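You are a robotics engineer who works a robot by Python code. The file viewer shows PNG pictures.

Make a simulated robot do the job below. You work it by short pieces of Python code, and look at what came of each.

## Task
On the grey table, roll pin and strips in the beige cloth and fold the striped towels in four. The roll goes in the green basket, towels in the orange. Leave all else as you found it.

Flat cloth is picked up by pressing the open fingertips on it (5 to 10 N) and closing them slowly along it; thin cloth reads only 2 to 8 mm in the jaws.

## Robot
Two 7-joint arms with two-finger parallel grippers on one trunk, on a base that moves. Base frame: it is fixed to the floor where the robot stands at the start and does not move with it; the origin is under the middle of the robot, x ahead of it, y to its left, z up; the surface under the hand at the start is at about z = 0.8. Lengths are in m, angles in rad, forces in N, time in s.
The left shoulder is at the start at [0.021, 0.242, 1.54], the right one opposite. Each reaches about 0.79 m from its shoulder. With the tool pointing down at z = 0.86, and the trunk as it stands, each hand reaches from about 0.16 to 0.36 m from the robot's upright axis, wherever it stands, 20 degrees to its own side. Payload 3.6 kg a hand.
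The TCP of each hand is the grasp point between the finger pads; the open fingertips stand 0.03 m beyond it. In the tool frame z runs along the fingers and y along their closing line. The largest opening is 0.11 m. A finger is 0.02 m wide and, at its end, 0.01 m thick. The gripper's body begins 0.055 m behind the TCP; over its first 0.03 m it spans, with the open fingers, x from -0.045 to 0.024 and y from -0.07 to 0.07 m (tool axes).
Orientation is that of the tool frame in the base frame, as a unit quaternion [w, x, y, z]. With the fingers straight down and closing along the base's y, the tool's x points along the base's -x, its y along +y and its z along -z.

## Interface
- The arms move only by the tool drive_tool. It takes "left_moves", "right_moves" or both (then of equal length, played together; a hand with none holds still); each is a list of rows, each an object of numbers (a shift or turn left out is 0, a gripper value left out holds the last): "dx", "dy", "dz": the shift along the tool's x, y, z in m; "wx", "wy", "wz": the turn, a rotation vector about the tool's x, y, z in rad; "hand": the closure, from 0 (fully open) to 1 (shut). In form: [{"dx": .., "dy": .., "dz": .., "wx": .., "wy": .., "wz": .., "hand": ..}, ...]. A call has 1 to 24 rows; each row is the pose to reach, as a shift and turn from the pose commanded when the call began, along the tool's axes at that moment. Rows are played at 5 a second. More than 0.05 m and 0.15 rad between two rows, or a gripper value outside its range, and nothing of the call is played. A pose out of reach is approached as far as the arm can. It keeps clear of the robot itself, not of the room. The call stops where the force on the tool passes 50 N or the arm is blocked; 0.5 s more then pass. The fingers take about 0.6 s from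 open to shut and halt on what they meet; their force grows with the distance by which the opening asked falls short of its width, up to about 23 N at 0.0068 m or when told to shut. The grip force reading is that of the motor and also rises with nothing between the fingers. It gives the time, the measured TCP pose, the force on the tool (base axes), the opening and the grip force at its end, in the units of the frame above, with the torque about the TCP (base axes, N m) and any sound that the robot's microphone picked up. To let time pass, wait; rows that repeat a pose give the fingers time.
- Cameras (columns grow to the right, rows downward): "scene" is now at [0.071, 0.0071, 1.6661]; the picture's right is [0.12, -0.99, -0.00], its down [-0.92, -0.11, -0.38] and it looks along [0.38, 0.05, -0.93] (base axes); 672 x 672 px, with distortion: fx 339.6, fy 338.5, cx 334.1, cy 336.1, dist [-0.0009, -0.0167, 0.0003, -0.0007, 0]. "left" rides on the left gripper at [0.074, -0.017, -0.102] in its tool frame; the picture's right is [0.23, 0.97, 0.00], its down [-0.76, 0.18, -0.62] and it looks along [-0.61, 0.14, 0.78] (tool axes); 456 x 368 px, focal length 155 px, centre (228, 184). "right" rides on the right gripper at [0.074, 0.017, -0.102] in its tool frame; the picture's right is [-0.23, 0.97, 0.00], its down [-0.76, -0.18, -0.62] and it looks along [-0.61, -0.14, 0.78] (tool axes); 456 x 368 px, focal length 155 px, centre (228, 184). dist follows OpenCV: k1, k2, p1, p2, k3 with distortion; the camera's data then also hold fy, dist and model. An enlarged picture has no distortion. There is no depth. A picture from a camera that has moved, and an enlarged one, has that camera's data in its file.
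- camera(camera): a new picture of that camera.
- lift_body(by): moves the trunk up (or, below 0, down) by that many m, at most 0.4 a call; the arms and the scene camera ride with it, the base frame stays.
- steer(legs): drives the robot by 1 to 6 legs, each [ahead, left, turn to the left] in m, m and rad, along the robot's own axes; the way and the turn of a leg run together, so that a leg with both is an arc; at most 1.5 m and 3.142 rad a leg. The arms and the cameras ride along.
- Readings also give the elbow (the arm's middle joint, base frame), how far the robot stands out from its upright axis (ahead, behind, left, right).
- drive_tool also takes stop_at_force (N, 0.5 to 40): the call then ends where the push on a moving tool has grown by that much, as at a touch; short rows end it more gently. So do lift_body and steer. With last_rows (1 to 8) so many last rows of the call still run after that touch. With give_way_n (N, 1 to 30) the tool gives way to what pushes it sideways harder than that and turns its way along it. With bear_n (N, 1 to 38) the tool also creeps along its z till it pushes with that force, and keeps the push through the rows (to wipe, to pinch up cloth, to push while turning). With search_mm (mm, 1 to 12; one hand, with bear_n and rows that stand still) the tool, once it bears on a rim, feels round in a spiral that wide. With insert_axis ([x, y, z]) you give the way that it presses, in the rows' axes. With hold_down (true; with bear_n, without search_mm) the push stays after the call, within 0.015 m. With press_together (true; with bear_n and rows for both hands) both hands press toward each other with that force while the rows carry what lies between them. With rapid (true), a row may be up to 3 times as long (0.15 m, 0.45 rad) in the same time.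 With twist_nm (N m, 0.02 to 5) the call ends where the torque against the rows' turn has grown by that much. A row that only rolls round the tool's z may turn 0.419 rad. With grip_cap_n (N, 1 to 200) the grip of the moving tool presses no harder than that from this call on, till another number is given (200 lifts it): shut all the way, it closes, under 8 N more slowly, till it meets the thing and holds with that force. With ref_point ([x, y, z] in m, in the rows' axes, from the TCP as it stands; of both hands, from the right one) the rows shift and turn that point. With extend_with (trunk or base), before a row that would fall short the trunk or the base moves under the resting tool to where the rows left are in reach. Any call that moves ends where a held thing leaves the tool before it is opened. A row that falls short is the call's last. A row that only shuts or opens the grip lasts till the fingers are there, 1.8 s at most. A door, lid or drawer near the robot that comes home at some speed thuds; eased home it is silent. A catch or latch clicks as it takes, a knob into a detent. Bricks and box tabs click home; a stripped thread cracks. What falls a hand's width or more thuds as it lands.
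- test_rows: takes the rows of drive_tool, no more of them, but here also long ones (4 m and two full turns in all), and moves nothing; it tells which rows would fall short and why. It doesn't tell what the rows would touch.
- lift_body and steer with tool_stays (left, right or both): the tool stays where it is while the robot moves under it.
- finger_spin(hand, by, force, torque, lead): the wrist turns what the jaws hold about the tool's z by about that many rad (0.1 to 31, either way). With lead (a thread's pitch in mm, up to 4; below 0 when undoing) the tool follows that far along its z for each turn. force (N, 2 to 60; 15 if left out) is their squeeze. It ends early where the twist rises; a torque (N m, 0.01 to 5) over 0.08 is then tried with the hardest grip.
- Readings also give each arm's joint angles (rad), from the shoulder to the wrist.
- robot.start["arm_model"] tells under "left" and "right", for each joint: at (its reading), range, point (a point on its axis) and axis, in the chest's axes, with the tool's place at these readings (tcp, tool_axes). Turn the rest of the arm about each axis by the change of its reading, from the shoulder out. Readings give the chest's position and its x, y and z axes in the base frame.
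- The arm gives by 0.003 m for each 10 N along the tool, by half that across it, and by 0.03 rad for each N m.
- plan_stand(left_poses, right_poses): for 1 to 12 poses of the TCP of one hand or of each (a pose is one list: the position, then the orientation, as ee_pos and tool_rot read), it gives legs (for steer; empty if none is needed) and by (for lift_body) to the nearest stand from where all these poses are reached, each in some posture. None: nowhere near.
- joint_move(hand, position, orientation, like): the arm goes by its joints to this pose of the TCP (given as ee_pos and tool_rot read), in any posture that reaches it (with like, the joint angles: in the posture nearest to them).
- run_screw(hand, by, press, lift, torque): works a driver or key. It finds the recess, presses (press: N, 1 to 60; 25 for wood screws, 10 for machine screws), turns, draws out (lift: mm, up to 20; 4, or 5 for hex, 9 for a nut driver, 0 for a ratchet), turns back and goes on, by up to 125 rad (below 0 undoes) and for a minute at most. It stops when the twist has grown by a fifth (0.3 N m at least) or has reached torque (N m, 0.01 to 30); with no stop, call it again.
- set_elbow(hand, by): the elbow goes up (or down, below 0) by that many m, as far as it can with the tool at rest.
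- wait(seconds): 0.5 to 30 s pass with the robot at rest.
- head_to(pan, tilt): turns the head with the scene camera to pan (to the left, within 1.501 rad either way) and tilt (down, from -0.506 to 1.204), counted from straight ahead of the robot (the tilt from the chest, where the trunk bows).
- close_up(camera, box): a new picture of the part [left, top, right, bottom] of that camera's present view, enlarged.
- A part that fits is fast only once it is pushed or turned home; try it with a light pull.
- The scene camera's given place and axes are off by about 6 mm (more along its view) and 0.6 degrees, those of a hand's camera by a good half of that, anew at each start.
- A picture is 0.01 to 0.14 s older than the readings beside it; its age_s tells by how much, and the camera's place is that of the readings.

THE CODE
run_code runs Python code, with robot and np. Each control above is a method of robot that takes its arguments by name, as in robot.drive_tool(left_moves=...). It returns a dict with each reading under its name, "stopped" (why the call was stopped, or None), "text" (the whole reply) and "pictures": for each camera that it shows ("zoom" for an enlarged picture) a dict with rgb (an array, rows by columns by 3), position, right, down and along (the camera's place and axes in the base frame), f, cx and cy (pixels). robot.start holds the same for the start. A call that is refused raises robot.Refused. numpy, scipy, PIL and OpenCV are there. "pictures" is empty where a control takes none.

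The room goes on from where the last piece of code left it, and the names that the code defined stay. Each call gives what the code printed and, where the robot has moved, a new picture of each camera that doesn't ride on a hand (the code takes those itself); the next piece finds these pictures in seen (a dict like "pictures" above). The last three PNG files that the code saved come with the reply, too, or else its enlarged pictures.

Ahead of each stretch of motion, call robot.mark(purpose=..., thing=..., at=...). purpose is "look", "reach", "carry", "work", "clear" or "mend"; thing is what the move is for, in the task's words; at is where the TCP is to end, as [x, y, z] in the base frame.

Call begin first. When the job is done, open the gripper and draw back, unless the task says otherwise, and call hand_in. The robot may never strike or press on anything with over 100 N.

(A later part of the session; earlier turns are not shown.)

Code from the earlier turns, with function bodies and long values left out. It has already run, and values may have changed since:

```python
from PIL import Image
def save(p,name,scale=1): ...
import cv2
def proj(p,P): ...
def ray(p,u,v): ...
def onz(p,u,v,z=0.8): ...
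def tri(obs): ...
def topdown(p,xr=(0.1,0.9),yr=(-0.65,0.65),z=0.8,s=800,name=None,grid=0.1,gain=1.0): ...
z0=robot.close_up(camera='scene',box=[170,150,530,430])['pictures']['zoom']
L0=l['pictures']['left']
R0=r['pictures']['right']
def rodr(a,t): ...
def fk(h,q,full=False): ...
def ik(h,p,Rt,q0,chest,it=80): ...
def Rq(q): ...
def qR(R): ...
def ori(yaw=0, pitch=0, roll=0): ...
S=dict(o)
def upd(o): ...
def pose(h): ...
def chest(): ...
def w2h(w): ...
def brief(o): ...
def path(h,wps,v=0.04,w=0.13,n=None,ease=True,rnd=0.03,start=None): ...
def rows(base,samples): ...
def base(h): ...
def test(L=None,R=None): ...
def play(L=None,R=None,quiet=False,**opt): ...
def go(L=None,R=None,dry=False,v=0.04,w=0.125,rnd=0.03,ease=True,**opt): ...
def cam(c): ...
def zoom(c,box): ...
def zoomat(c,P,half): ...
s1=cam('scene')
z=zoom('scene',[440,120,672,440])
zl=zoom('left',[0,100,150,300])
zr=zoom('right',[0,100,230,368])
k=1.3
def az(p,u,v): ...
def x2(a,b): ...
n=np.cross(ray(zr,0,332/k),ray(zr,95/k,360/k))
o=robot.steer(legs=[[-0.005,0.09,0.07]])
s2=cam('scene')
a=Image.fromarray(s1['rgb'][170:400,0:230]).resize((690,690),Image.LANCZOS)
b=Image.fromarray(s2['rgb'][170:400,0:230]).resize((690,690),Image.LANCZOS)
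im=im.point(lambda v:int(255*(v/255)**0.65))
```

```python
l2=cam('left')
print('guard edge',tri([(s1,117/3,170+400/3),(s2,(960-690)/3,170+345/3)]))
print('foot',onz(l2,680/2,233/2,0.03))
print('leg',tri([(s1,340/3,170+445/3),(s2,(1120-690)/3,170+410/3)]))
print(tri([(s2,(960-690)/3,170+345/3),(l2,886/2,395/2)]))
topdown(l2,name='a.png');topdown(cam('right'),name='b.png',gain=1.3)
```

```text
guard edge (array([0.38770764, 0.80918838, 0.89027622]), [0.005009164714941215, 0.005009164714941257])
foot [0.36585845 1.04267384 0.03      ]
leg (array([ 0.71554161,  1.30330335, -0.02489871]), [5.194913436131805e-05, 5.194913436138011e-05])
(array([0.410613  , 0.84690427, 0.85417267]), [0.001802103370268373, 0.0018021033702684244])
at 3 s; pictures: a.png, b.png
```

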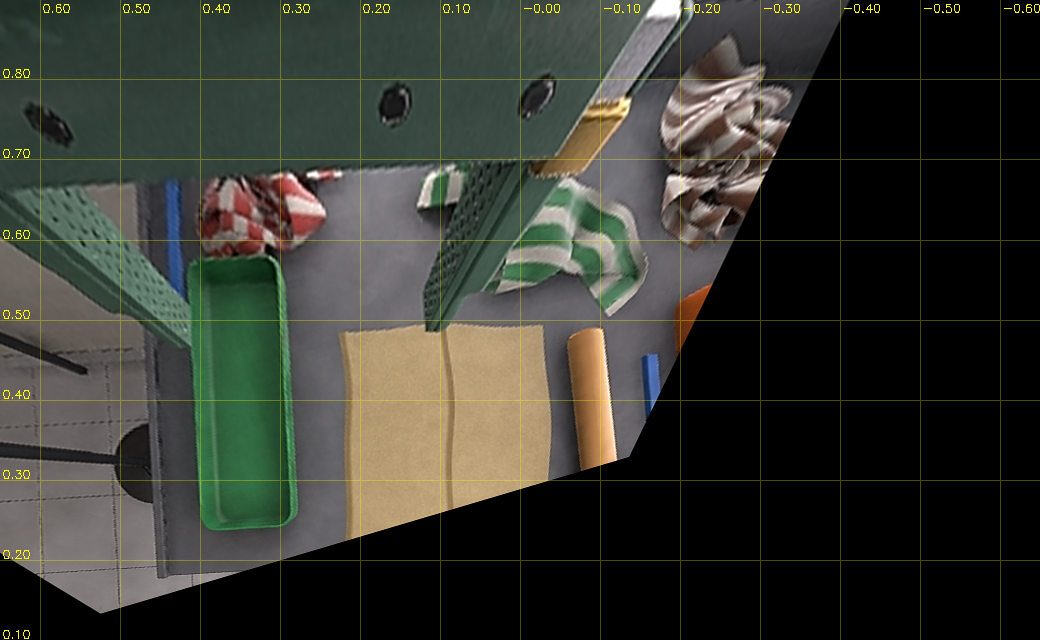

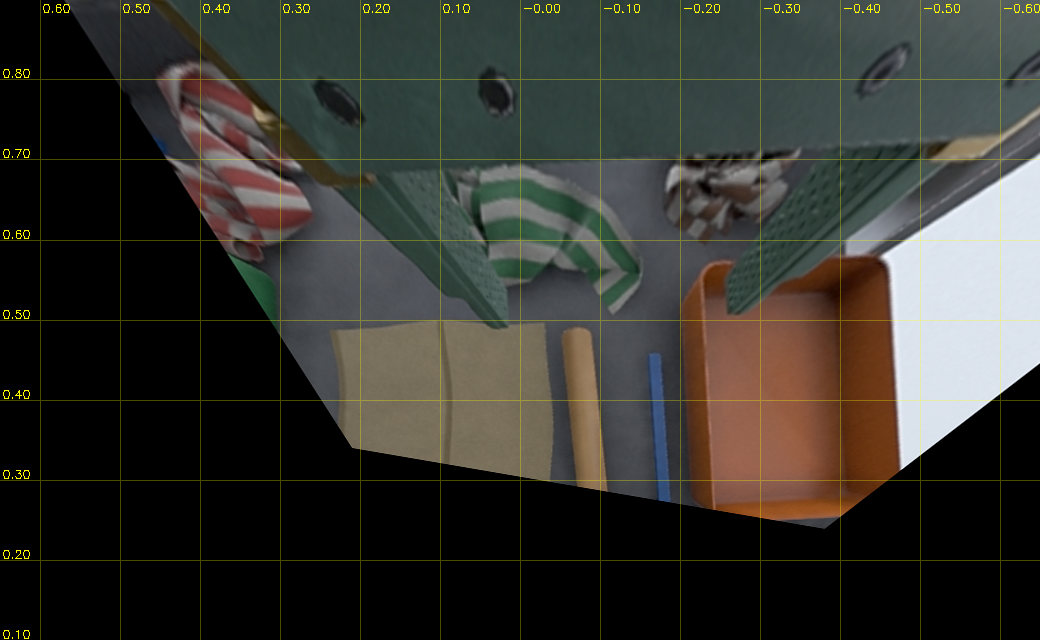

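```python
robot.mark(purpose='reach',thing='strip',at=[0.43,0.42,1.04])
o=go(L=[([0.43,0.42,1.04],ori(4,22),w2h(0.08))])
o=robot.lift_body(by=-0.26,tool_stays='both');upd(o);brief(o);print(o['chest position'],o['chest axes'],o['stands out'])
```

```text
t=5.7 stop=None
 l p=[0.4288, 0.4186, 1.0403] F=[0.2, -0.2, -0.1] w=0.0799 gf=0.0 q=[0.19, 0.37, -0.26, 1.47, 0.75, -1.4, 0.61] el=[0.07, 0.44, 1.25]
 r p=[0.4263, -0.1073, 1.0085] F=[-0.1, -0.2, 0.1] w=0.1099 gf=0.0 q=[0.8, 0.57, -1.43, 1.27, 1.38, -1.32, 1.16] el=[0.24, -0.28, 1.34]
 !! left joints allow a turn about the tool's z of: [4.189, -2.094]
t=10.3 stop=None
 l p=[0.4299, 0.4191, 1.0408] F=[0.5, 0.0, -0.2] w=0.0799 gf=0.1 q=[0.51, 0.56, -0.16, 2.11, 1.69, -2.58, 1.5] el=[0.15, 0.51, 1.04]
 r p=[0.4263, -0.1073, 1.0092] F=[-0.2, -0.4, 0.1] w=0.1099 gf=0.1 q=[1.32, 0.89, -1.38, 1.99, 1.97, -1.94, 1.71] el=[0.28, -0.36, 1.2]
[0.0217, 0.0921, 1.2692] [[0.9942, 0.067, -0.0838], [-0.0672, 0.9977, 0.0], [0.0836, 0.0056, 0.9965]] [0.48, 0.29, 0.48, 0.53]
at 10 s; pictures: scene
```

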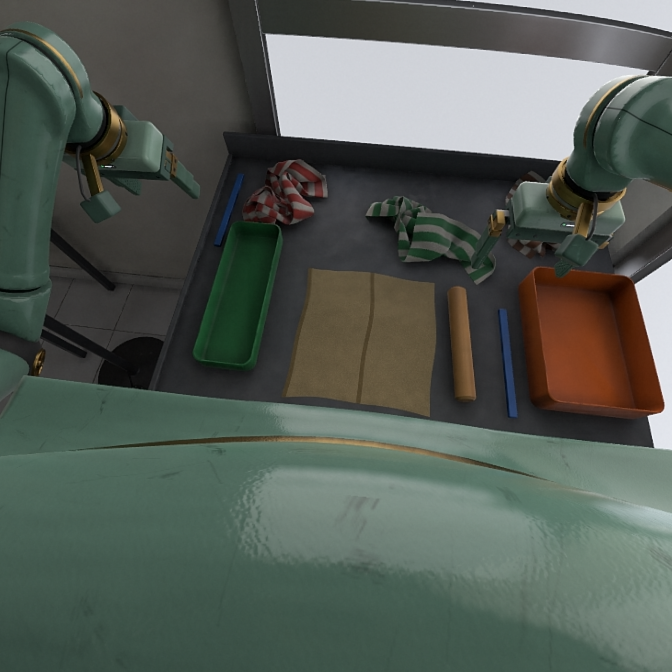

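```python
s3=cam('scene')
z3=zoom('scene',[270,200,540,470]);save(z3,'a.png',1.5)
z3b=zoom('scene',[170,140,410,380]);save(z3b,'b.png',1.5)
topdown(zoom('scene',[160,60,672,572]),xr=(0.15,0.85),yr=(-0.5,0.55),s=1200,name='c.png',gain=1.3);
```

```text
at 10 s; pictures: a.png, b.png, c.png
```

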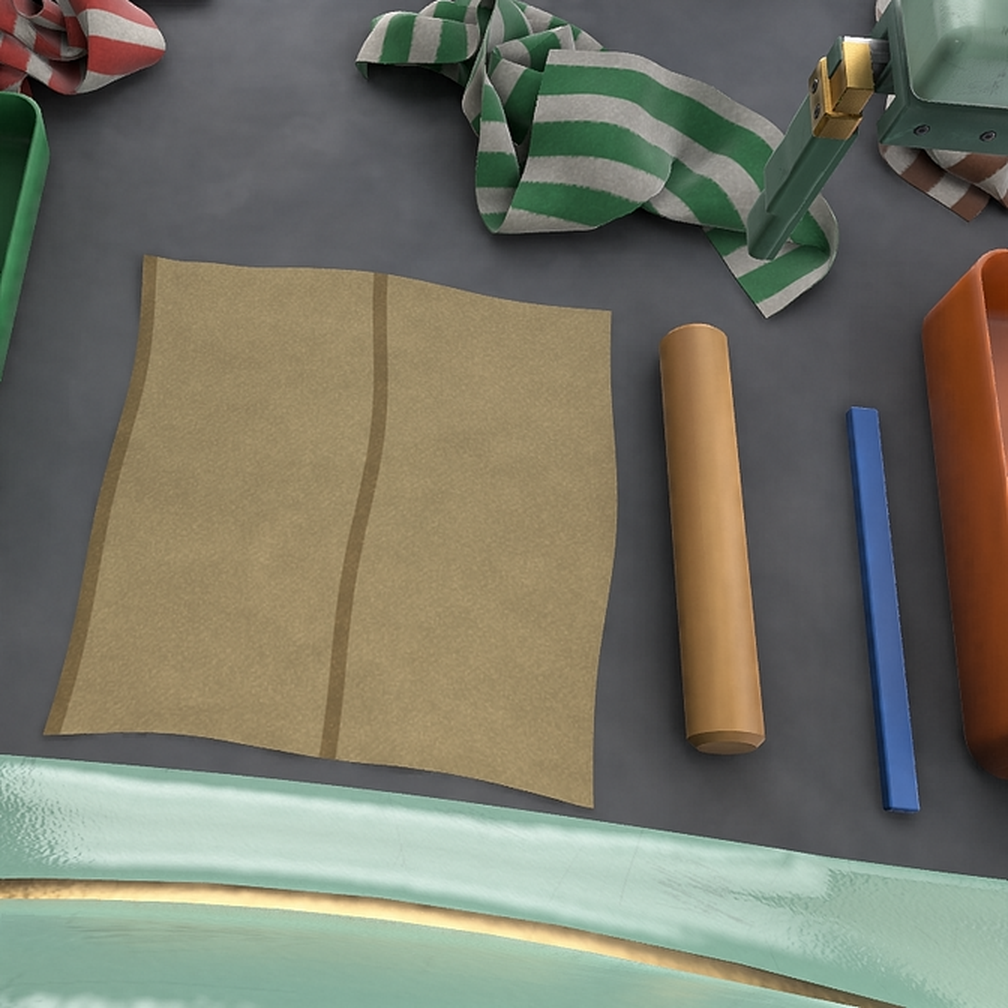

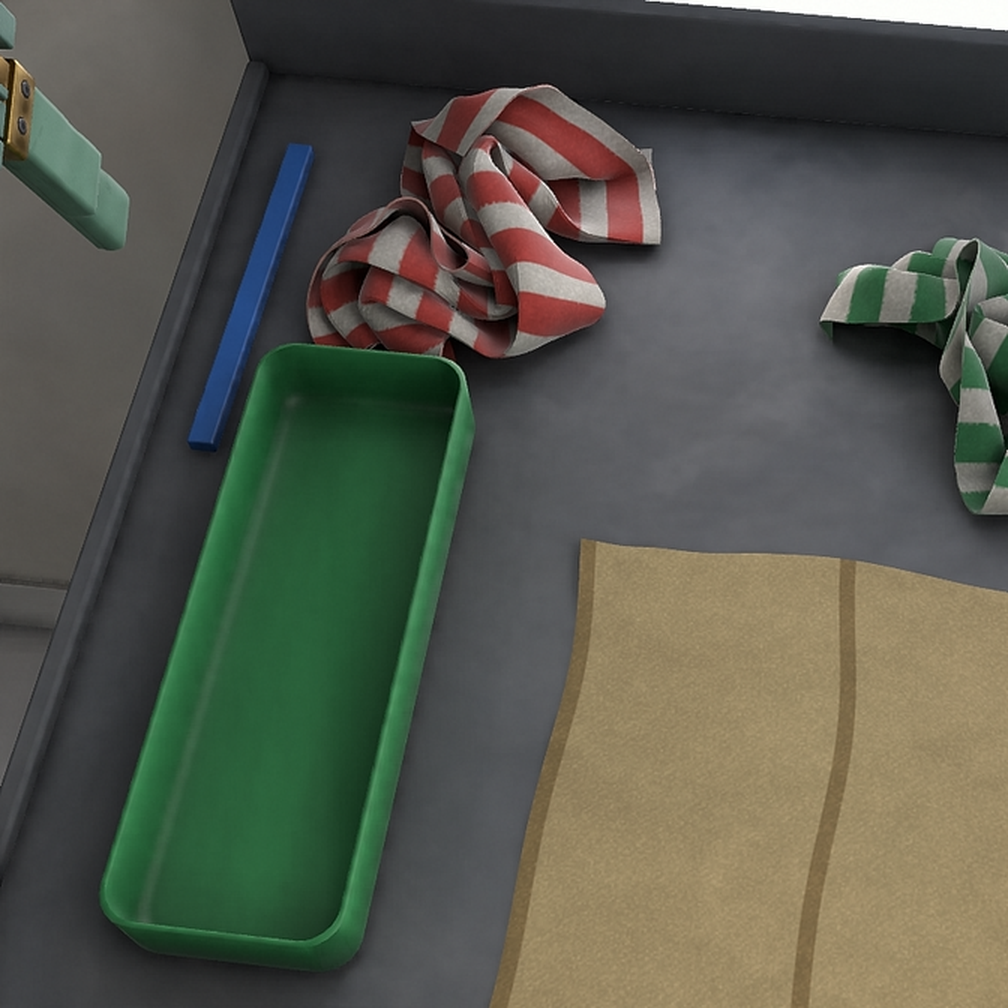

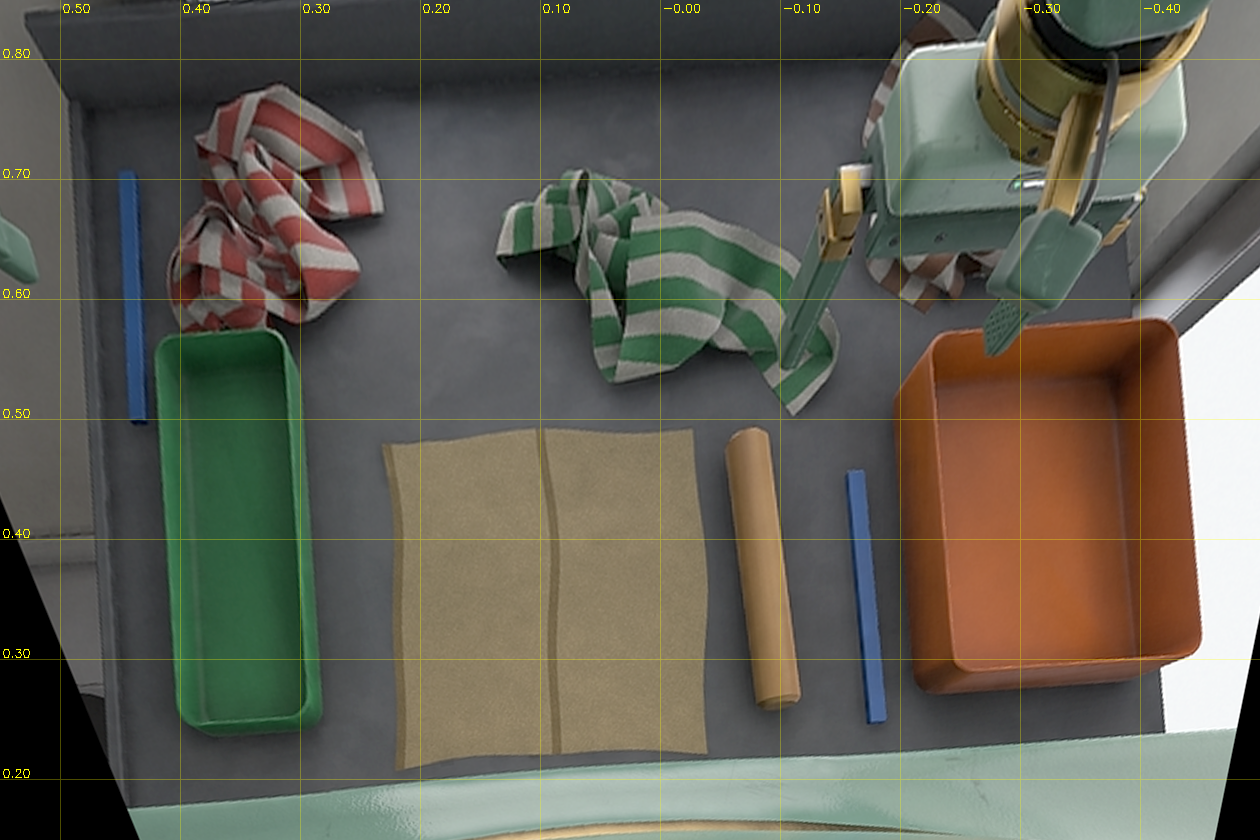

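```python
k=1.5
def O(p,u,v,k=1.5): return (p,u/k,v/k)
np.set_printoptions(precision=4,suppress=True)
print('cloth FR',tri([O(z3,611,311),(z0,362,391),(L0,315/2,278/2),(R0,670/2,254/2),(l2,202/2,255/2)]))
print('cloth FL',tri([O(z3,144,255),(L0,523/2,311/2),(l2,425/2,303/2)]))
for nm,u,v in[('FR',611,311),('FL',144,255),('NL',44,735),('NR',594,808),('midR',617,500)]: print(nm,onz(z3,u/k,v/k,0.801))
print('pin sides',[onz(z3,u/k,v/k,0.8175) for u,v in[(660,360),(729,350),(686,735),(764,735)]],onz(z3,693/k,325/k,0.835),onz(z3,725/k,730/k,0.835))
print('stripR',[onz(z3,u/k,v/k,0.806) for u,v in[(851,407),(877,408),(890,809),(919,810)]])
print('stripL',[onz(z3b,u/k,v/k,0.806) for u,v in[(288,144),(310,145),(188,441),(212,442)]])
zs=zoom('scene',[200,215,250,265]);save(zs,'a.png')
zs2=zoom('scene',[485,380,535,430]);save(zs2,'b.png')
l3=cam('left');save(l3,'c.png',2)
```

```text
cloth FR (array([ 0.4933, -0.0288,  0.7996]), [0.0015252321585580181, 0.005882558406876638, 0.0021957939624741188, 0.0028908161204156055, 0.0024510540695367165])
cloth FL (array([0.4849, 0.2296, 0.794 ]), [0.003081235693987951, 0.0012509086043244618, 0.0021158277064968756])
FR [ 0.4907 -0.0277  0.801 ]
FL [0.4783 0.2304 0.801 ]
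NL [0.2067 0.2192 0.801 ]
NR [ 0.2213 -0.0403  0.801 ]
midR [ 0.3791 -0.0393  0.801 ]
pin sides [array([ 0.455 , -0.0514,  0.8175]), array([ 0.4677, -0.0865,  0.8175]), array([ 0.2591, -0.0754,  0.8175]), array([ 0.2659, -0.1108,  0.8175])] [ 0.4678 -0.062   0.835 ] [ 0.2598 -0.087   0.835 ]
stripR [array([ 0.4526, -0.1545,  0.806 ]), array([ 0.4546, -0.1678,  0.806 ]), array([ 0.2453, -0.1732,  0.806 ]), array([ 0.2473, -0.1863,  0.806 ])]
stripL [array([0.6993, 0.447 , 0.806 ]), array([0.7009, 0.4346, 0.806 ]), array([0.4951, 0.4374, 0.806 ]), array([0.4968, 0.4253, 0.806 ])]
at 10 s; pictures: a.png, b.png, c.png
```

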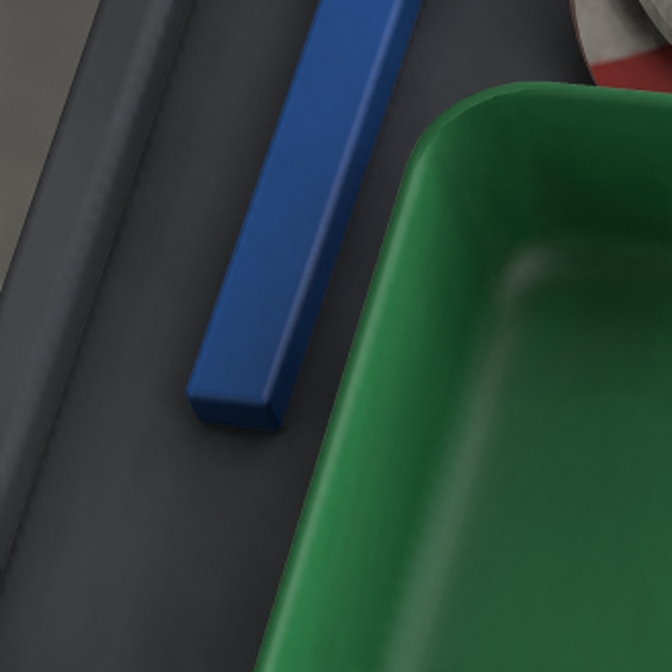

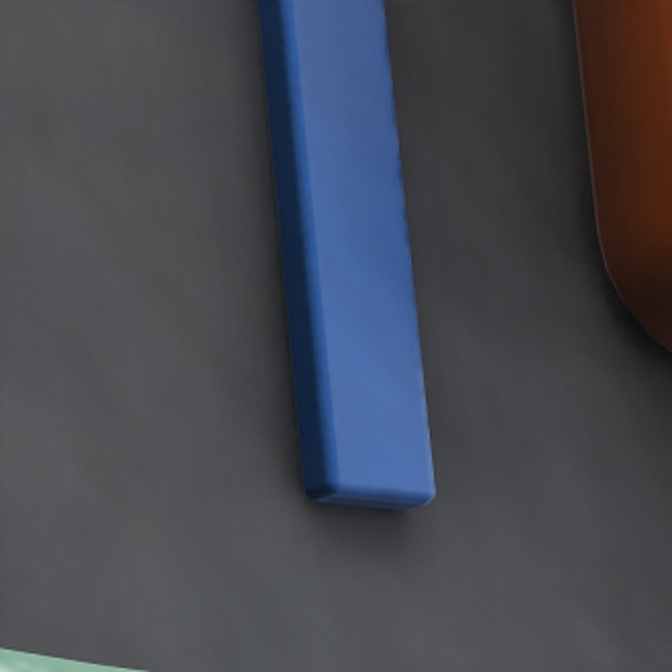

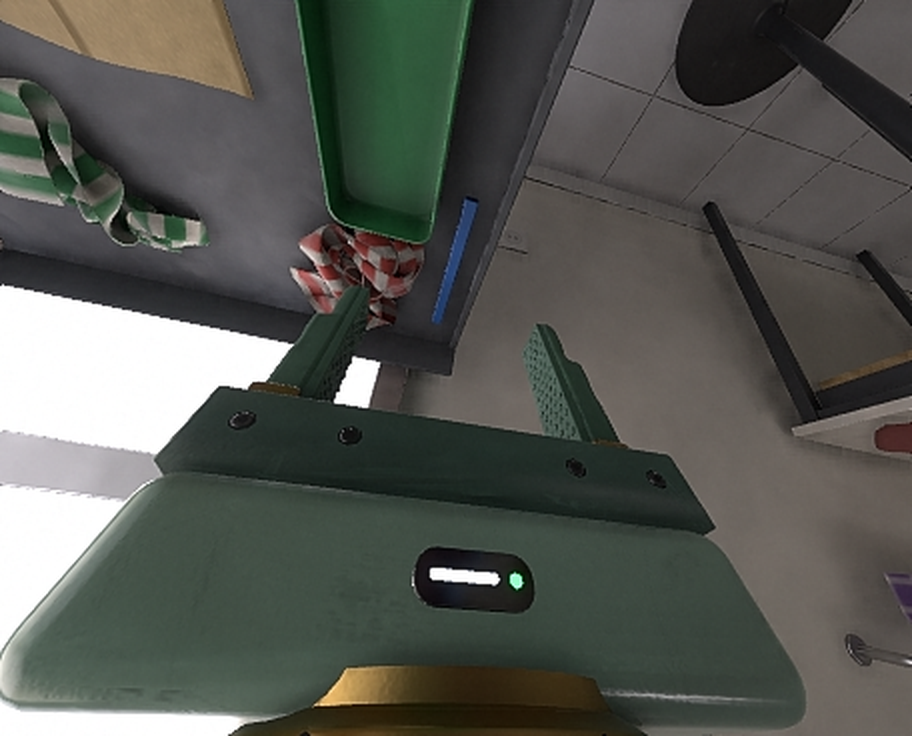

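```python
def sim(h,samples,q0=None,every=3,show=True):
    q=np.array(S[h+'_joint angles']) if q0 is None else q0;ch=chest();ey=[]
    for i,(p,R,_) in enumerate(samples):
        q,e=ik(h,p,R,q,ch);el=ch[0]+ch[1]@fk(h,q,True)[2][3];ey.append(el)
        if show and (i%every==0 or i==len(samples)-1): print(h[0],i,np.round(p,3),'el',np.round(el,2),'q',np.round(q,2),'err %.4f'%e)
    return q,np.array(ey)
def tip2tcp(tip,R): return np.array(tip,float)-0.03*R[:,2]
RsR=ori(5.2,0);RsL=ori(2.7,18)
sR=np.array([0.350,-0.1705,0.8]);sL=np.array([0.598,0.436,0.8])
a=path('right',[(tip2tcp(sR+[0,0,0.06],RsR),RsR,w2h(0.026)),(tip2tcp(sR,RsR),)]);qr,_=sim('right',a)
b=path('left',[(tip2tcp(sL+[0,0,0.08],RsL),RsL,w2h(0.028)),(tip2tcp(sL,RsL),)]);ql,_=sim('left',b)
test(b,a)
print('orange rim',tri([O(z3,990,252),(z0,482,387)]))
for wp in [([0.245,-0.02,0.83],ori(3)),([0.245,-0.02,0.83],ori(3,-15)),([0.245,0.12,0.87],ori(3))]:
    go(L=[([0.35,0.2,0.95],ori(3)),wp],dry=True)
```

```text
r 0 [ 0.414 -0.118  0.989] el [ 0.27 -0.37  1.19] q [ 1.25  0.93 -1.38  2.03  1.9  -1.89  1.68] err 0.0000
r 3 [ 0.364 -0.159  0.911] el [ 0.22 -0.4   1.17] q [ 1.    1.08 -1.39  2.1   1.6  -1.66  1.52] err 0.0000
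r 6 [ 0.35  -0.171  0.83 ] el [ 0.2  -0.39  1.14] q [ 0.83  1.03 -1.42  1.96  1.37 -1.44  1.4 ] err 0.0000
l 0 [0.448 0.421 1.025] el [0.16 0.48 1.03] q [ 0.51  0.47 -0.13  2.01  1.56 -2.55  1.37] err 0.0000
l 3 [0.53  0.43  0.958] el [0.2  0.44 1.03] q [ 0.63  0.32 -0.15  1.55  1.1  -2.11  0.86] err 0.0000
l 6 [0.589 0.436 0.879] el [0.24 0.43 1.06] q [ 0.81  0.28 -0.28  0.99  0.87 -1.61  0.54] err 0.0001
l 8 [0.589 0.436 0.829] el [0.25 0.42 1.06] q [ 0.83  0.25 -0.33  0.79  0.8  -1.38  0.41] err 0.0000
Traceback (most recent call last):
  File "code16", line 13, in <module>
    test(b,a)
    ~~~~^^^^^
  File "code7", line 60, in test
    t=robot.test_rows(**kw)['text'];print('TEST:',t);return t
      ~~~~~~~~~~~~~~~^^^^^^
Refused: give rows for one hand, or as many for the one as for the other
at 10 s; pictures: none, as the robot has not moved
```

```python
robot.mark(purpose='reach',thing='strip',at=[0.426,-0.107,1.009])
o=robot.set_elbow(hand='right',by=-0.11);upd(o);brief(o);print(o['stands out'])
CMD={'left':None,'right':None}
def test(L=None,R=None):
    kw={};n=min(24,max(len(L or []),len(R or [])))
    for h,sm in(('left',L),('right',R)):
        if sm:
            sm=[sm[int(i)] for i in np.round(np.linspace(0,len(sm)-1,n))]
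            kw[h+'_moves']=rows(base(h),sm)
    t=robot.test_rows(**kw)['text'];print('TEST:',t);return t
a=path('right',[(tip2tcp(sR+[0,0,0.06],RsR),RsR,w2h(0.026)),(tip2tcp(sR,RsR),)]);qr,_=sim('right',a)
test(b,a)
for wp in [([0.245,-0.02,0.83],ori(3)),([0.245,-0.02,0.83],ori(3,-15)),([0.245,0.12,0.87],ori(3))]:
    go(L=[([0.35,0.2,0.95],ori(3)),wp],dry=True)
```

```text
t=11.6 stop=None
 l p=[0.4298, 0.4189, 1.0404] F=[0.4, -0.2, 0.1] w=0.0799 gf=0.2 q=[0.51, 0.57, -0.16, 2.11, 1.7, -2.58, 1.51] el=[0.15, 0.51, 1.04]
 r p=[0.4264, -0.1075, 1.0089] F=[-0.1, -0.3, -0.1] w=0.1099 gf=0.1 q=[0.83, 0.69, -0.73, 1.99, 2.15, -2.63, 2.02] el=[0.26, -0.32, 1.1]
[0.48, 0.29, 0.48, 0.5]
r 0 [ 0.414 -0.118  0.989] el [ 0.24 -0.32  1.08] q [ 0.72  0.7  -0.67  2.03  2.08 -2.62  1.97] err 0.0000
r 3 [ 0.364 -0.159  0.911] el [ 0.14 -0.32  1.02] q [ 0.24  0.62 -0.34  2.11  1.71 -2.54  1.61] err 0.0000
r 6 [ 0.35  -0.171  0.83 ] el [ 0.08 -0.27  0.98] q [ 0.04  0.44 -0.2   1.96  1.24 -2.25  1.13] err 0.0000
TEST: every row is in reach
15 rows
TEST: every row is in reach
15 rows
TEST: every row is in reach
12 rows
TEST: every row is in reach
at 12 s; pictures: scene
```

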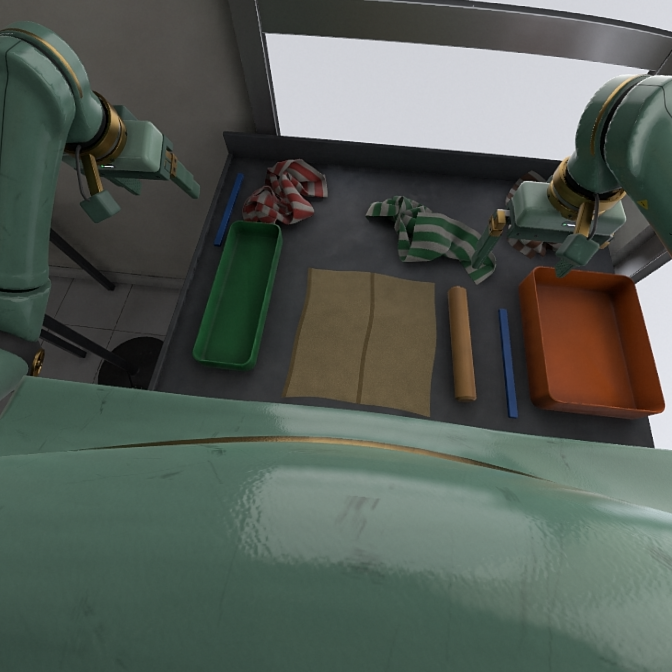

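```python
robot.mark(purpose='reach',thing='strips',at=[0.35,-0.168,0.89])
o=go(L=[(tip2tcp(sL+[0,0,0.06],RsL),RsL,w2h(0.028))],R=[(tip2tcp(sR+[0,0.002,0.06],RsR),RsR,w2h(0.026))])
print(o['stands out'])
l4=cam('left');r4=cam('right');s4=cam('scene')
def mark(p,pts,col=(255,0,255),scale=1):
    im=np.ascontiguousarray(np.array(Image.fromarray(p['rgb']).resize((int(p['rgb'].shape[1]*scale),int(p['rgb'].shape[0]*scale)),Image.LANCZOS)))
    for P in pts:
        u,v=(proj(p,P)+0.5)*scale-0.5
        if abs(u)<5000 and abs(v)<5000: cv2.drawMarker(im,(int(round(u)),int(round(v))),col,cv2.MARKER_CROSS,9,1)
    return im
def tips(h):
    p,R=pose(h);w=S[h+'_grip_width']/2
    return [p+R@np.array([sx*0.01,sy*w,0.03]) for sx in(-1,1) for sy in(-1,1)]
def sv(im,name): Image.fromarray(im).save(name)
def side(*ims):
    H=max(i.shape[0] for i in ims);return np.concatenate([np.pad(i,((0,H-i.shape[0]),(0,4),(0,0))) for i in ims],1)
zl=zoom('left',[130,20,330,220]);zr=zoom('right',[130,20,330,220])
sv(mark(zl,tips('left')+[sL+[0,0,.006],[0.7,0.4408,.806],[0.496,0.4313,.806]],scale=2),'a.png')
sv(mark(zr,tips('right')+[sR+[0,0,.006],[0.4536,-0.161,.806]],scale=2),'b.png')
save(s4,'c.png')
```

```text
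t=14.1 stop=None
 l p=[0.5892, 0.4361, 0.8897] F=[0.0, 0.3, -0.3] w=0.0281 gf=0.1 q=[0.82, 0.31, -0.33, 1.03, 0.92, -1.64, 0.58] el=[0.24, 0.44, 1.06]
 r p=[0.35, -0.1687, 0.8899] F=[0.0, -0.1, 0.2] w=0.0262 gf=0.0 q=[0.23, 0.78, -0.47, 2.11, 1.56, -2.21, 1.47] el=[0.13, -0.36, 1.04]
 !! left joints allow a turn about the tool's z of: [3.665, -3.491]
 !! right joints allow a turn about the tool's z of: [1.396, -4.363]
[0.64, 0.29, 0.4, 0.53]
at 14 s; pictures: scene, a.png, b.png, c.png
```

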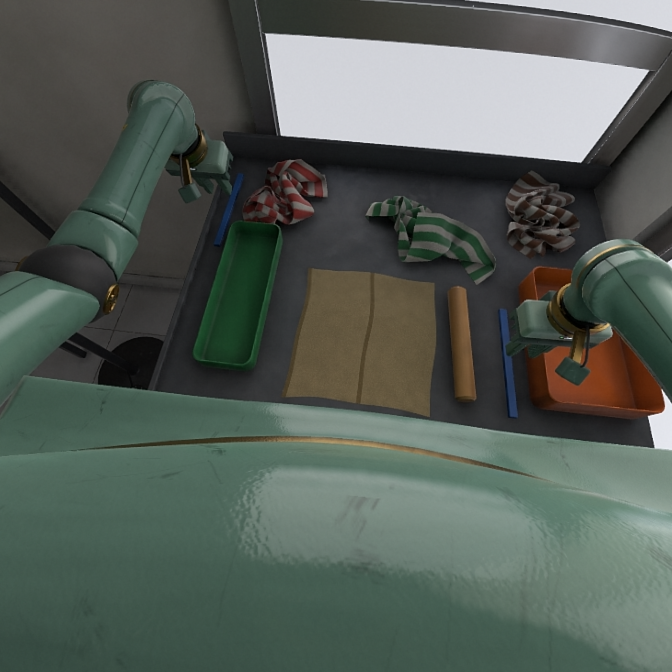

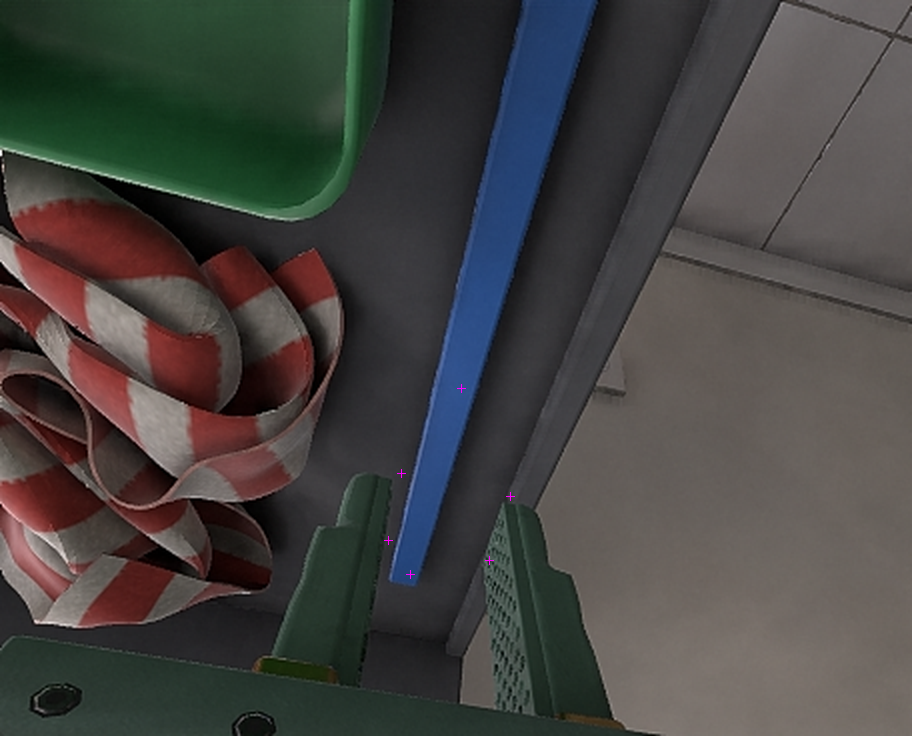

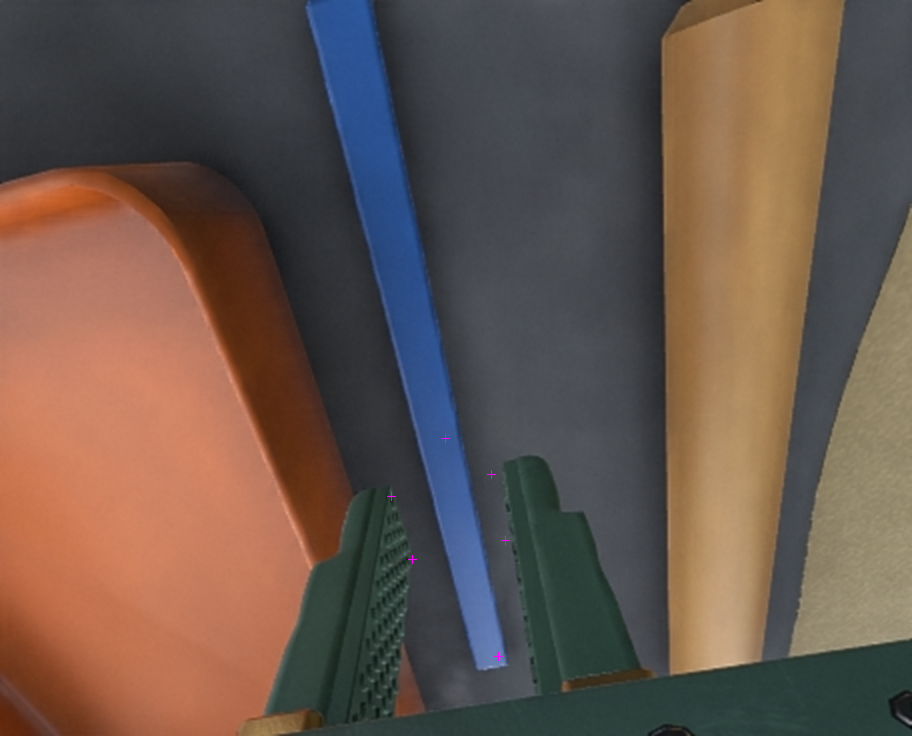

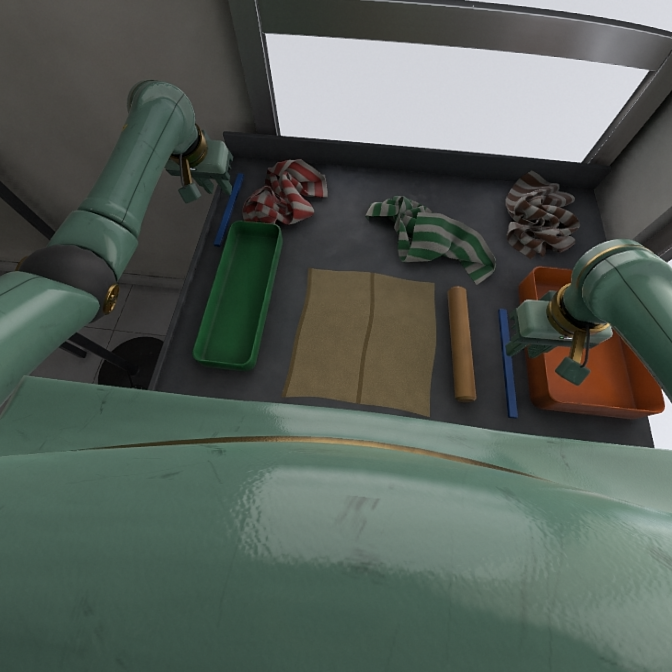

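```python
sbrown=zoom('scene',[485,160,595,270]);sgreen=zoom('scene',[355,160,510,315]);sred=zoom('scene',[230,140,340,250])
robot.mark(purpose='look',thing='wall beside the right elbow',at=[0.35,-0.169,0.89])
o=robot.head_to(pan=-1.0,tilt=0.8);upd(o)
s5=cam('scene');sv((255*(s5['rgb']/255)**0.7).astype(np.uint8),'a.png')
print(s5['position'])
```

```text
[0.0915 0.0253 1.421 ]
at 16 s; pictures: scene, a.png
```

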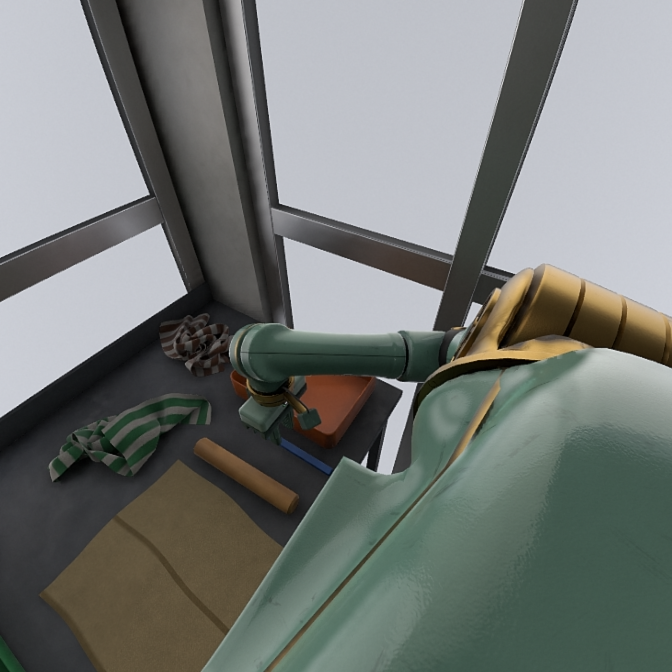

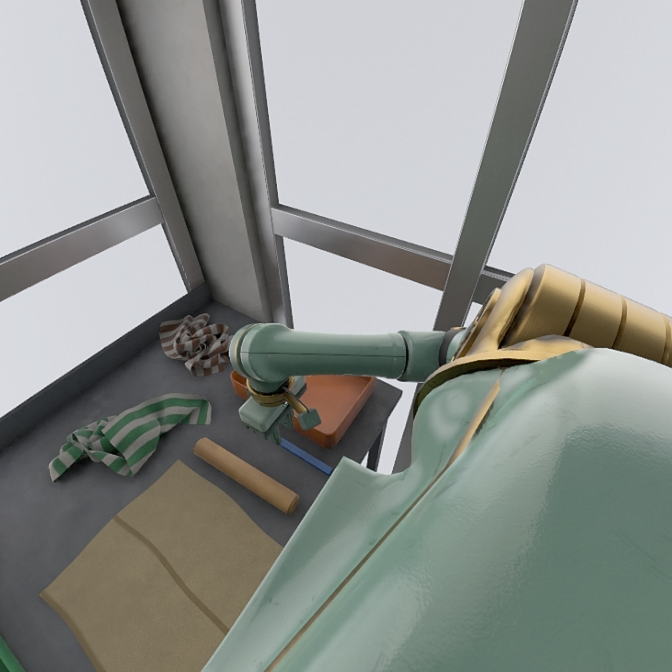

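```python
k=1.3
print('mullion far top',tri([(z,527/k,302/k),(s5,272,209)]))
print('mullion near top',tri([(z,675/k,800/k),(s5,452,265)]))
print('mullion near bot',tri([(z,600/k,805/k),(s5,444,293)]))
print('table NR',onz(s5,402,391))
robot.mark(purpose='look',thing='table',at=[0.35,-0.169,0.89])
o=robot.head_to(pan=-0.06,tilt=1.1);upd(o)
s6=cam('scene');print(s6['position'])
```

```text
mullion far top (array([ 0.6142, -0.4583,  1.0904]), [0.0017334869864872341, 0.0017334869864871815])
mullion near top (array([ 0.2235, -0.4878,  1.0908]), [0.0008529815788038325, 0.000852981578803865])
mullion near bot (array([ 0.2272, -0.4905,  1.0282]), [0.0042666506083561115, 0.004266650608356136])
table NR [ 0.2302 -0.412   0.8   ]
[0.1068 0.0937 1.3984]
at 17 s; pictures: scene
```

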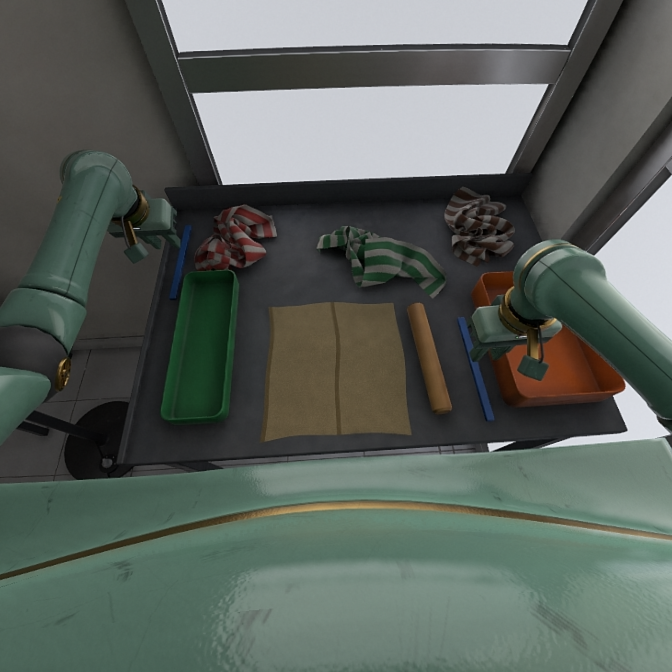

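```python
for zz in(0.85,0.86): print(onz(zr,310/2,560/2,zz),onz(zr,190/2,270/2,zz),onz(s6,487,333,zz),onz(s6,514,389,zz))
print('strip',onz(zr,441/2,440/2,.806),onz(zr,491/2,668/2,.806),onz(zr,343/2,0,.806))
print('stripL',onz(zl,461/2,388/2,.806),onz(zl,402/2,584/2,.806),onz(zl,560/2,0,.806))
robot.mark(purpose='reach',thing='strips',at=[0.35,-0.171,0.831])
o=go(L=[(tip2tcp(sL+[0.002,0.001,0.014],RsL),)],R=[(tip2tcp([0.35,-0.171,0.812],RsR),)],v=0.02)
```

```text
[ 0.3643 -0.2128  0.85  ] [ 0.2872 -0.2168  0.85  ] [ 0.3948 -0.1836  0.85  ] [ 0.2883 -0.2081  0.85  ]
[ 0.3579 -0.2089  0.86  ] [ 0.2863 -0.2126  0.86  ] [ 0.3895 -0.1785  0.86  ] [ 0.285  -0.2026  0.86  ]
strip [ 0.3506 -0.1717  0.806 ] [ 0.4612 -0.1648  0.806 ] [ 0.2453 -0.1785  0.806 ]
stripL [0.5983 0.4362 0.806 ] [0.7097 0.4389 0.806 ] [0.5111 0.4309 0.806 ]
t=18.6 stop=None
 l p=[0.5917, 0.4368, 0.8434] F=[0.1, -0.3, 0.1] w=0.0281 gf=0.1 q=[0.83, 0.28, -0.37, 0.85, 0.85, -1.43, 0.47] el=[0.25, 0.43, 1.06]
 r p=[0.3504, -0.1707, 0.8416] F=[-0.3, 0.0, 0.2] w=0.0262 gf=0.1 q=[0.15, 0.7, -0.45, 2.0, 1.36, -2.07, 1.28] el=[0.11, -0.34, 1.02]
 !! left joints allow a turn about the tool's z of: [3.491, -3.316]
 !! right joints allow a turn about the tool's z of: [2.269, -4.363]
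at 19 s; pictures: scene
```

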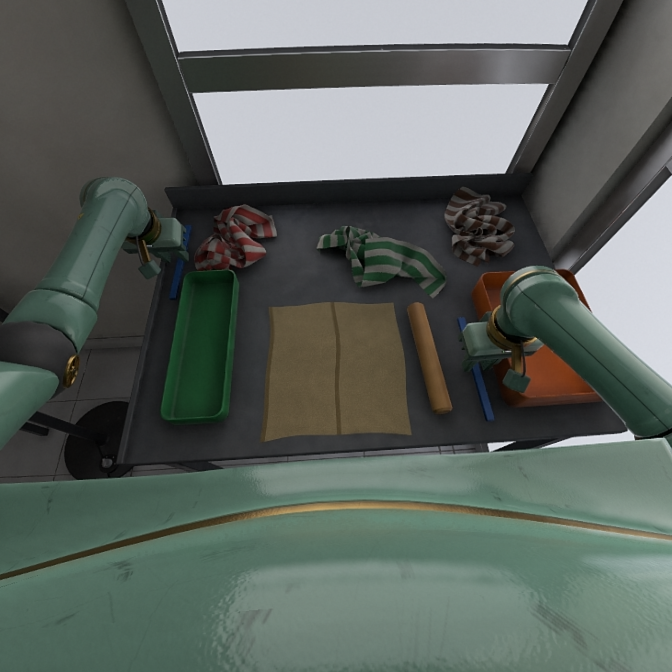

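```python
def touch(h,dist=0.025,step=0.003,f=2.5,d=(0,0,-1),quiet=False):
    p,R=base(h);n=int(np.ceil(dist/step));d=np.array(d,float)
    sm=[(p+d*step*(i+1),R,None) for i in range(n)]
    return play(**{h[0].upper():sm},stop_at_force=f,quiet=quiet)
_b=brief
def brief(o):
    s='t=%.1f stop=%s'%(o['clock'],o['stopped'])
    for h in('left','right'):
        s+='\n %s p=%s F=%s w=%.4f gf=%.1f q=%s el=%s'%(h[0],np.round(o[h+'_ee_pos'],4).tolist(),o[h+'_wrist_force'],o[h+'_grip_width'],o[h+'_finger_force'],np.round(o[h+'_joint angles'],2).tolist(),np.round(o[h+'_elbow'],2).tolist())
    known=('clock','left_','right_','trunk travel','robot x','stands out','chest','head pan','left joints allow','right joints allow')
    for ln in o['text'].split('\n'):
        if not ln.startswith(known): s+='\n !! '+ln
    print(s)
o=touch('right');o=touch('left')
zl=zoom('left',[150,70,290,210]);zr=zoom('right',[166,70,306,210])
sv(side(mark(zl,tips('left'),scale=1.4),mark(zr,tips('right'),scale=1.4)),'a.png')
```

```text
t=20.2 stop=stopped in row 5 (right hand): the force on the tool changed by as much as was asked; the commanded pose now lies on the row's line, as far along as the tool got
 l p=[0.5916, 0.4369, 0.8435] F=[0.3, -0.1, -0.1] w=0.0281 gf=0.1 q=[0.83, 0.28, -0.37, 0.85, 0.85, -1.44, 0.47] el=[0.25, 0.43, 1.06]
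 r p=[0.3507, -0.1711, 0.8311] F=[-0.6, -0.2, 2.0] w=0.0262 gf=0.1 q=[0.14, 0.69, -0.46, 1.96, 1.32, -2.03, 1.25] el=[0.11, -0.33, 1.02]
 !! stopped in row 5 (right hand): the force on the tool changed by as much as was asked; the commanded pose now lies on the row's line, as far along as the tool got
t=22.2 stop=stopped in row 7 (left hand): the force on the tool changed by as much as was asked; the commanded pose now lies on the row's line, as far along as the tool got
 l p=[0.5913, 0.4365, 0.8286] F=[0.0, -0.5, -0.1] w=0.0281 gf=0.2 q=[0.84, 0.27, -0.38, 0.78, 0.83, -1.36, 0.43] el=[0.25, 0.42, 1.06]
 r p=[0.3496, -0.1712, 0.831] F=[-1.4, -0.2, 1.5] w=0.0262 gf=0.1 q=[0.14, 0.7, -0.46, 1.97, 1.32, -2.03, 1.25] el=[0.11, -0.34, 1.02]
 !! stopped in row 7 (left hand): the force on the tool changed by as much as was asked; the commanded pose now lies on the row's line, as far along as the tool got
at 22 s; pictures: scene, a.png
```

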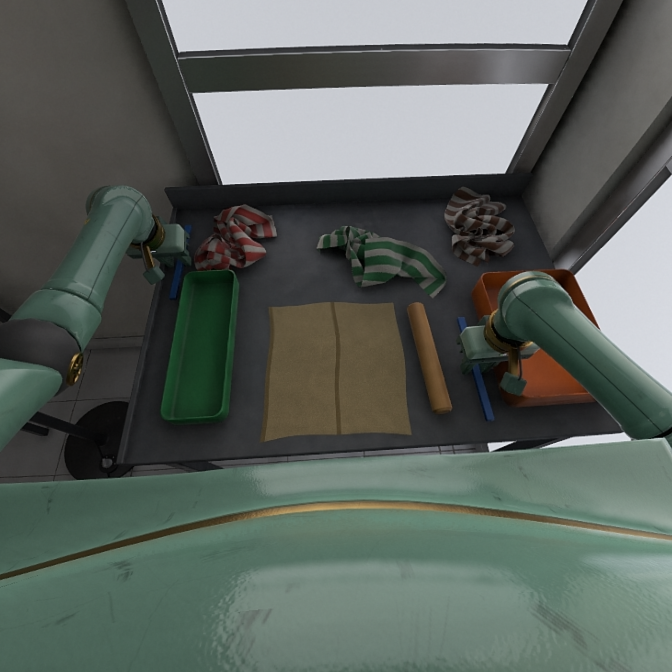

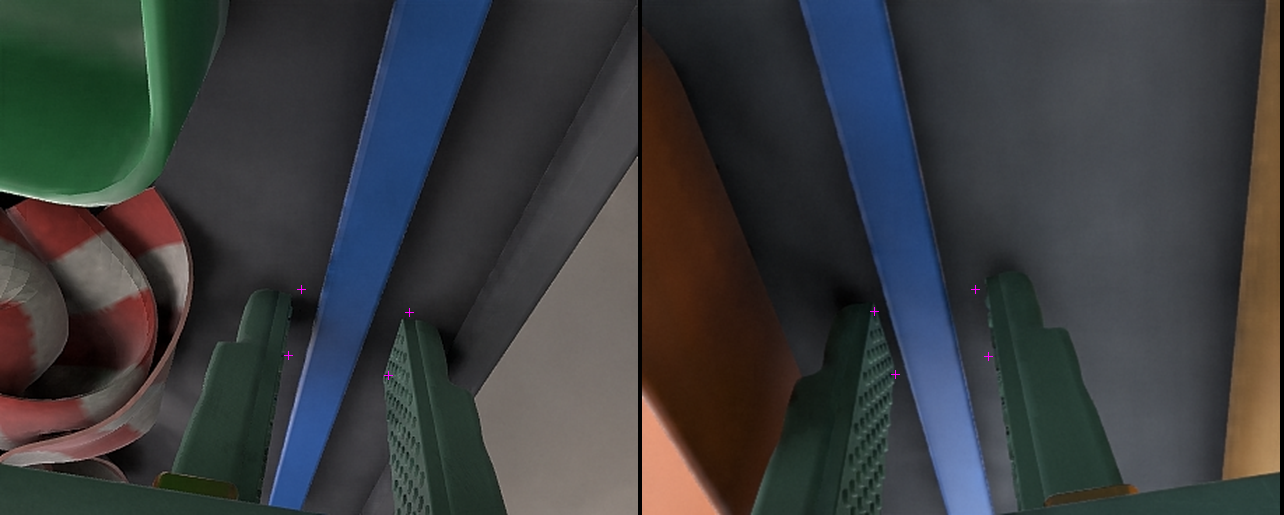

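```python
pr,_=pose('right');pl,_=pose('left')
pr=pr+[0,-0.0007,0.0008];pl=pl+[0,0,0.0004]
robot.mark(purpose='reach',thing='strips',at=pr.tolist())
o=play(L=[(pl,RsL,0.85),(pl,RsL,1.0),(pl,RsL,1.0),(pl,RsL,1.0)],R=[(pr,RsR,0.85),(pr,RsR,1.0),(pr,RsR,1.0),(pr,RsR,1.0)],grip_cap_n=15)
```

```text
t=23.6 stop=None
 l p=[0.5913, 0.4368, 0.8292] F=[0.5, -0.5, 1.4] w=0.0132 gf=14.0 q=[0.84, 0.27, -0.38, 0.78, 0.84, -1.36, 0.42] el=[0.25, 0.42, 1.06]
 r p=[0.3504, -0.1721, 0.8323] F=[-0.6, -0.3, 1.4] w=0.0132 gf=13.9 q=[0.14, 0.7, -0.45, 1.97, 1.33, -2.03, 1.24] el=[0.11, -0.34, 1.02]
at 24 s; pictures: scene
```

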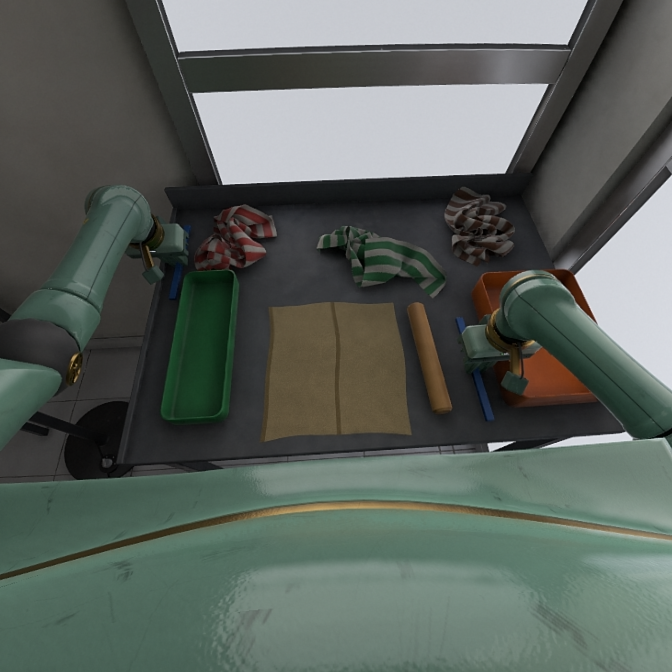

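```python
Rc=ori(2.6)
robot.mark(purpose='carry',thing='strips',at=[0.355,0.064,0.835])
o=go(R=[(pr+[0,0.005,0.07],),([0.355,0.055,0.90],Rc),([0.355,0.064,0.842],)],
     L=[(pl+[0,0,0.09],),([0.45,0.36,0.93],),([0.38,0.29,0.93],)])
o=touch('right',dist=0.012,step=0.002,f=1.5)
z=zoomat('scene',[0.355,0.064,0.8],90);save(z,'a.png')
```

```text
t=26.4 stop=None
 l p=[0.3805, 0.2906, 0.9303] F=[0.3, 0.2, -0.6] w=0.0132 gf=14.0 q=[0.22, 0.2, -0.36, 2.15, 1.09, -2.44, 1.37] el=[0.09, 0.39, 0.97]
 r p=[0.3555, 0.0641, 0.8424] F=[-0.1, -0.2, -0.3] w=0.0132 gf=14.0 q=[0.55, 0.24, -1.0, 1.74, 1.31, -2.22, 1.86] el=[0.21, -0.19, 1.0]
t=28.3 stop=stopped in row 6 (right hand): the force on the tool changed by as much as was asked; the commanded pose now lies on the row's line, as far along as the tool got
 l p=[0.3805, 0.2907, 0.9302] F=[0.1, -0.1, -0.6] w=0.0132 gf=14.2 q=[0.22, 0.21, -0.36, 2.15, 1.09, -2.44, 1.37] el=[0.09, 0.39, 0.97]
 r p=[0.3558, 0.0644, 0.8317] F=[0.0, -0.8, 1.9] w=0.0132 gf=14.2 q=[0.54, 0.23, -1.0, 1.7, 1.27, -2.18, 1.81] el=[0.21, -0.19, 1.0]
 !! stopped in row 6 (right hand): the force on the tool changed by as much as was asked; the commanded pose now lies on the row's line, as far along as the tool got
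at 28 s; pictures: scene, a.png
```

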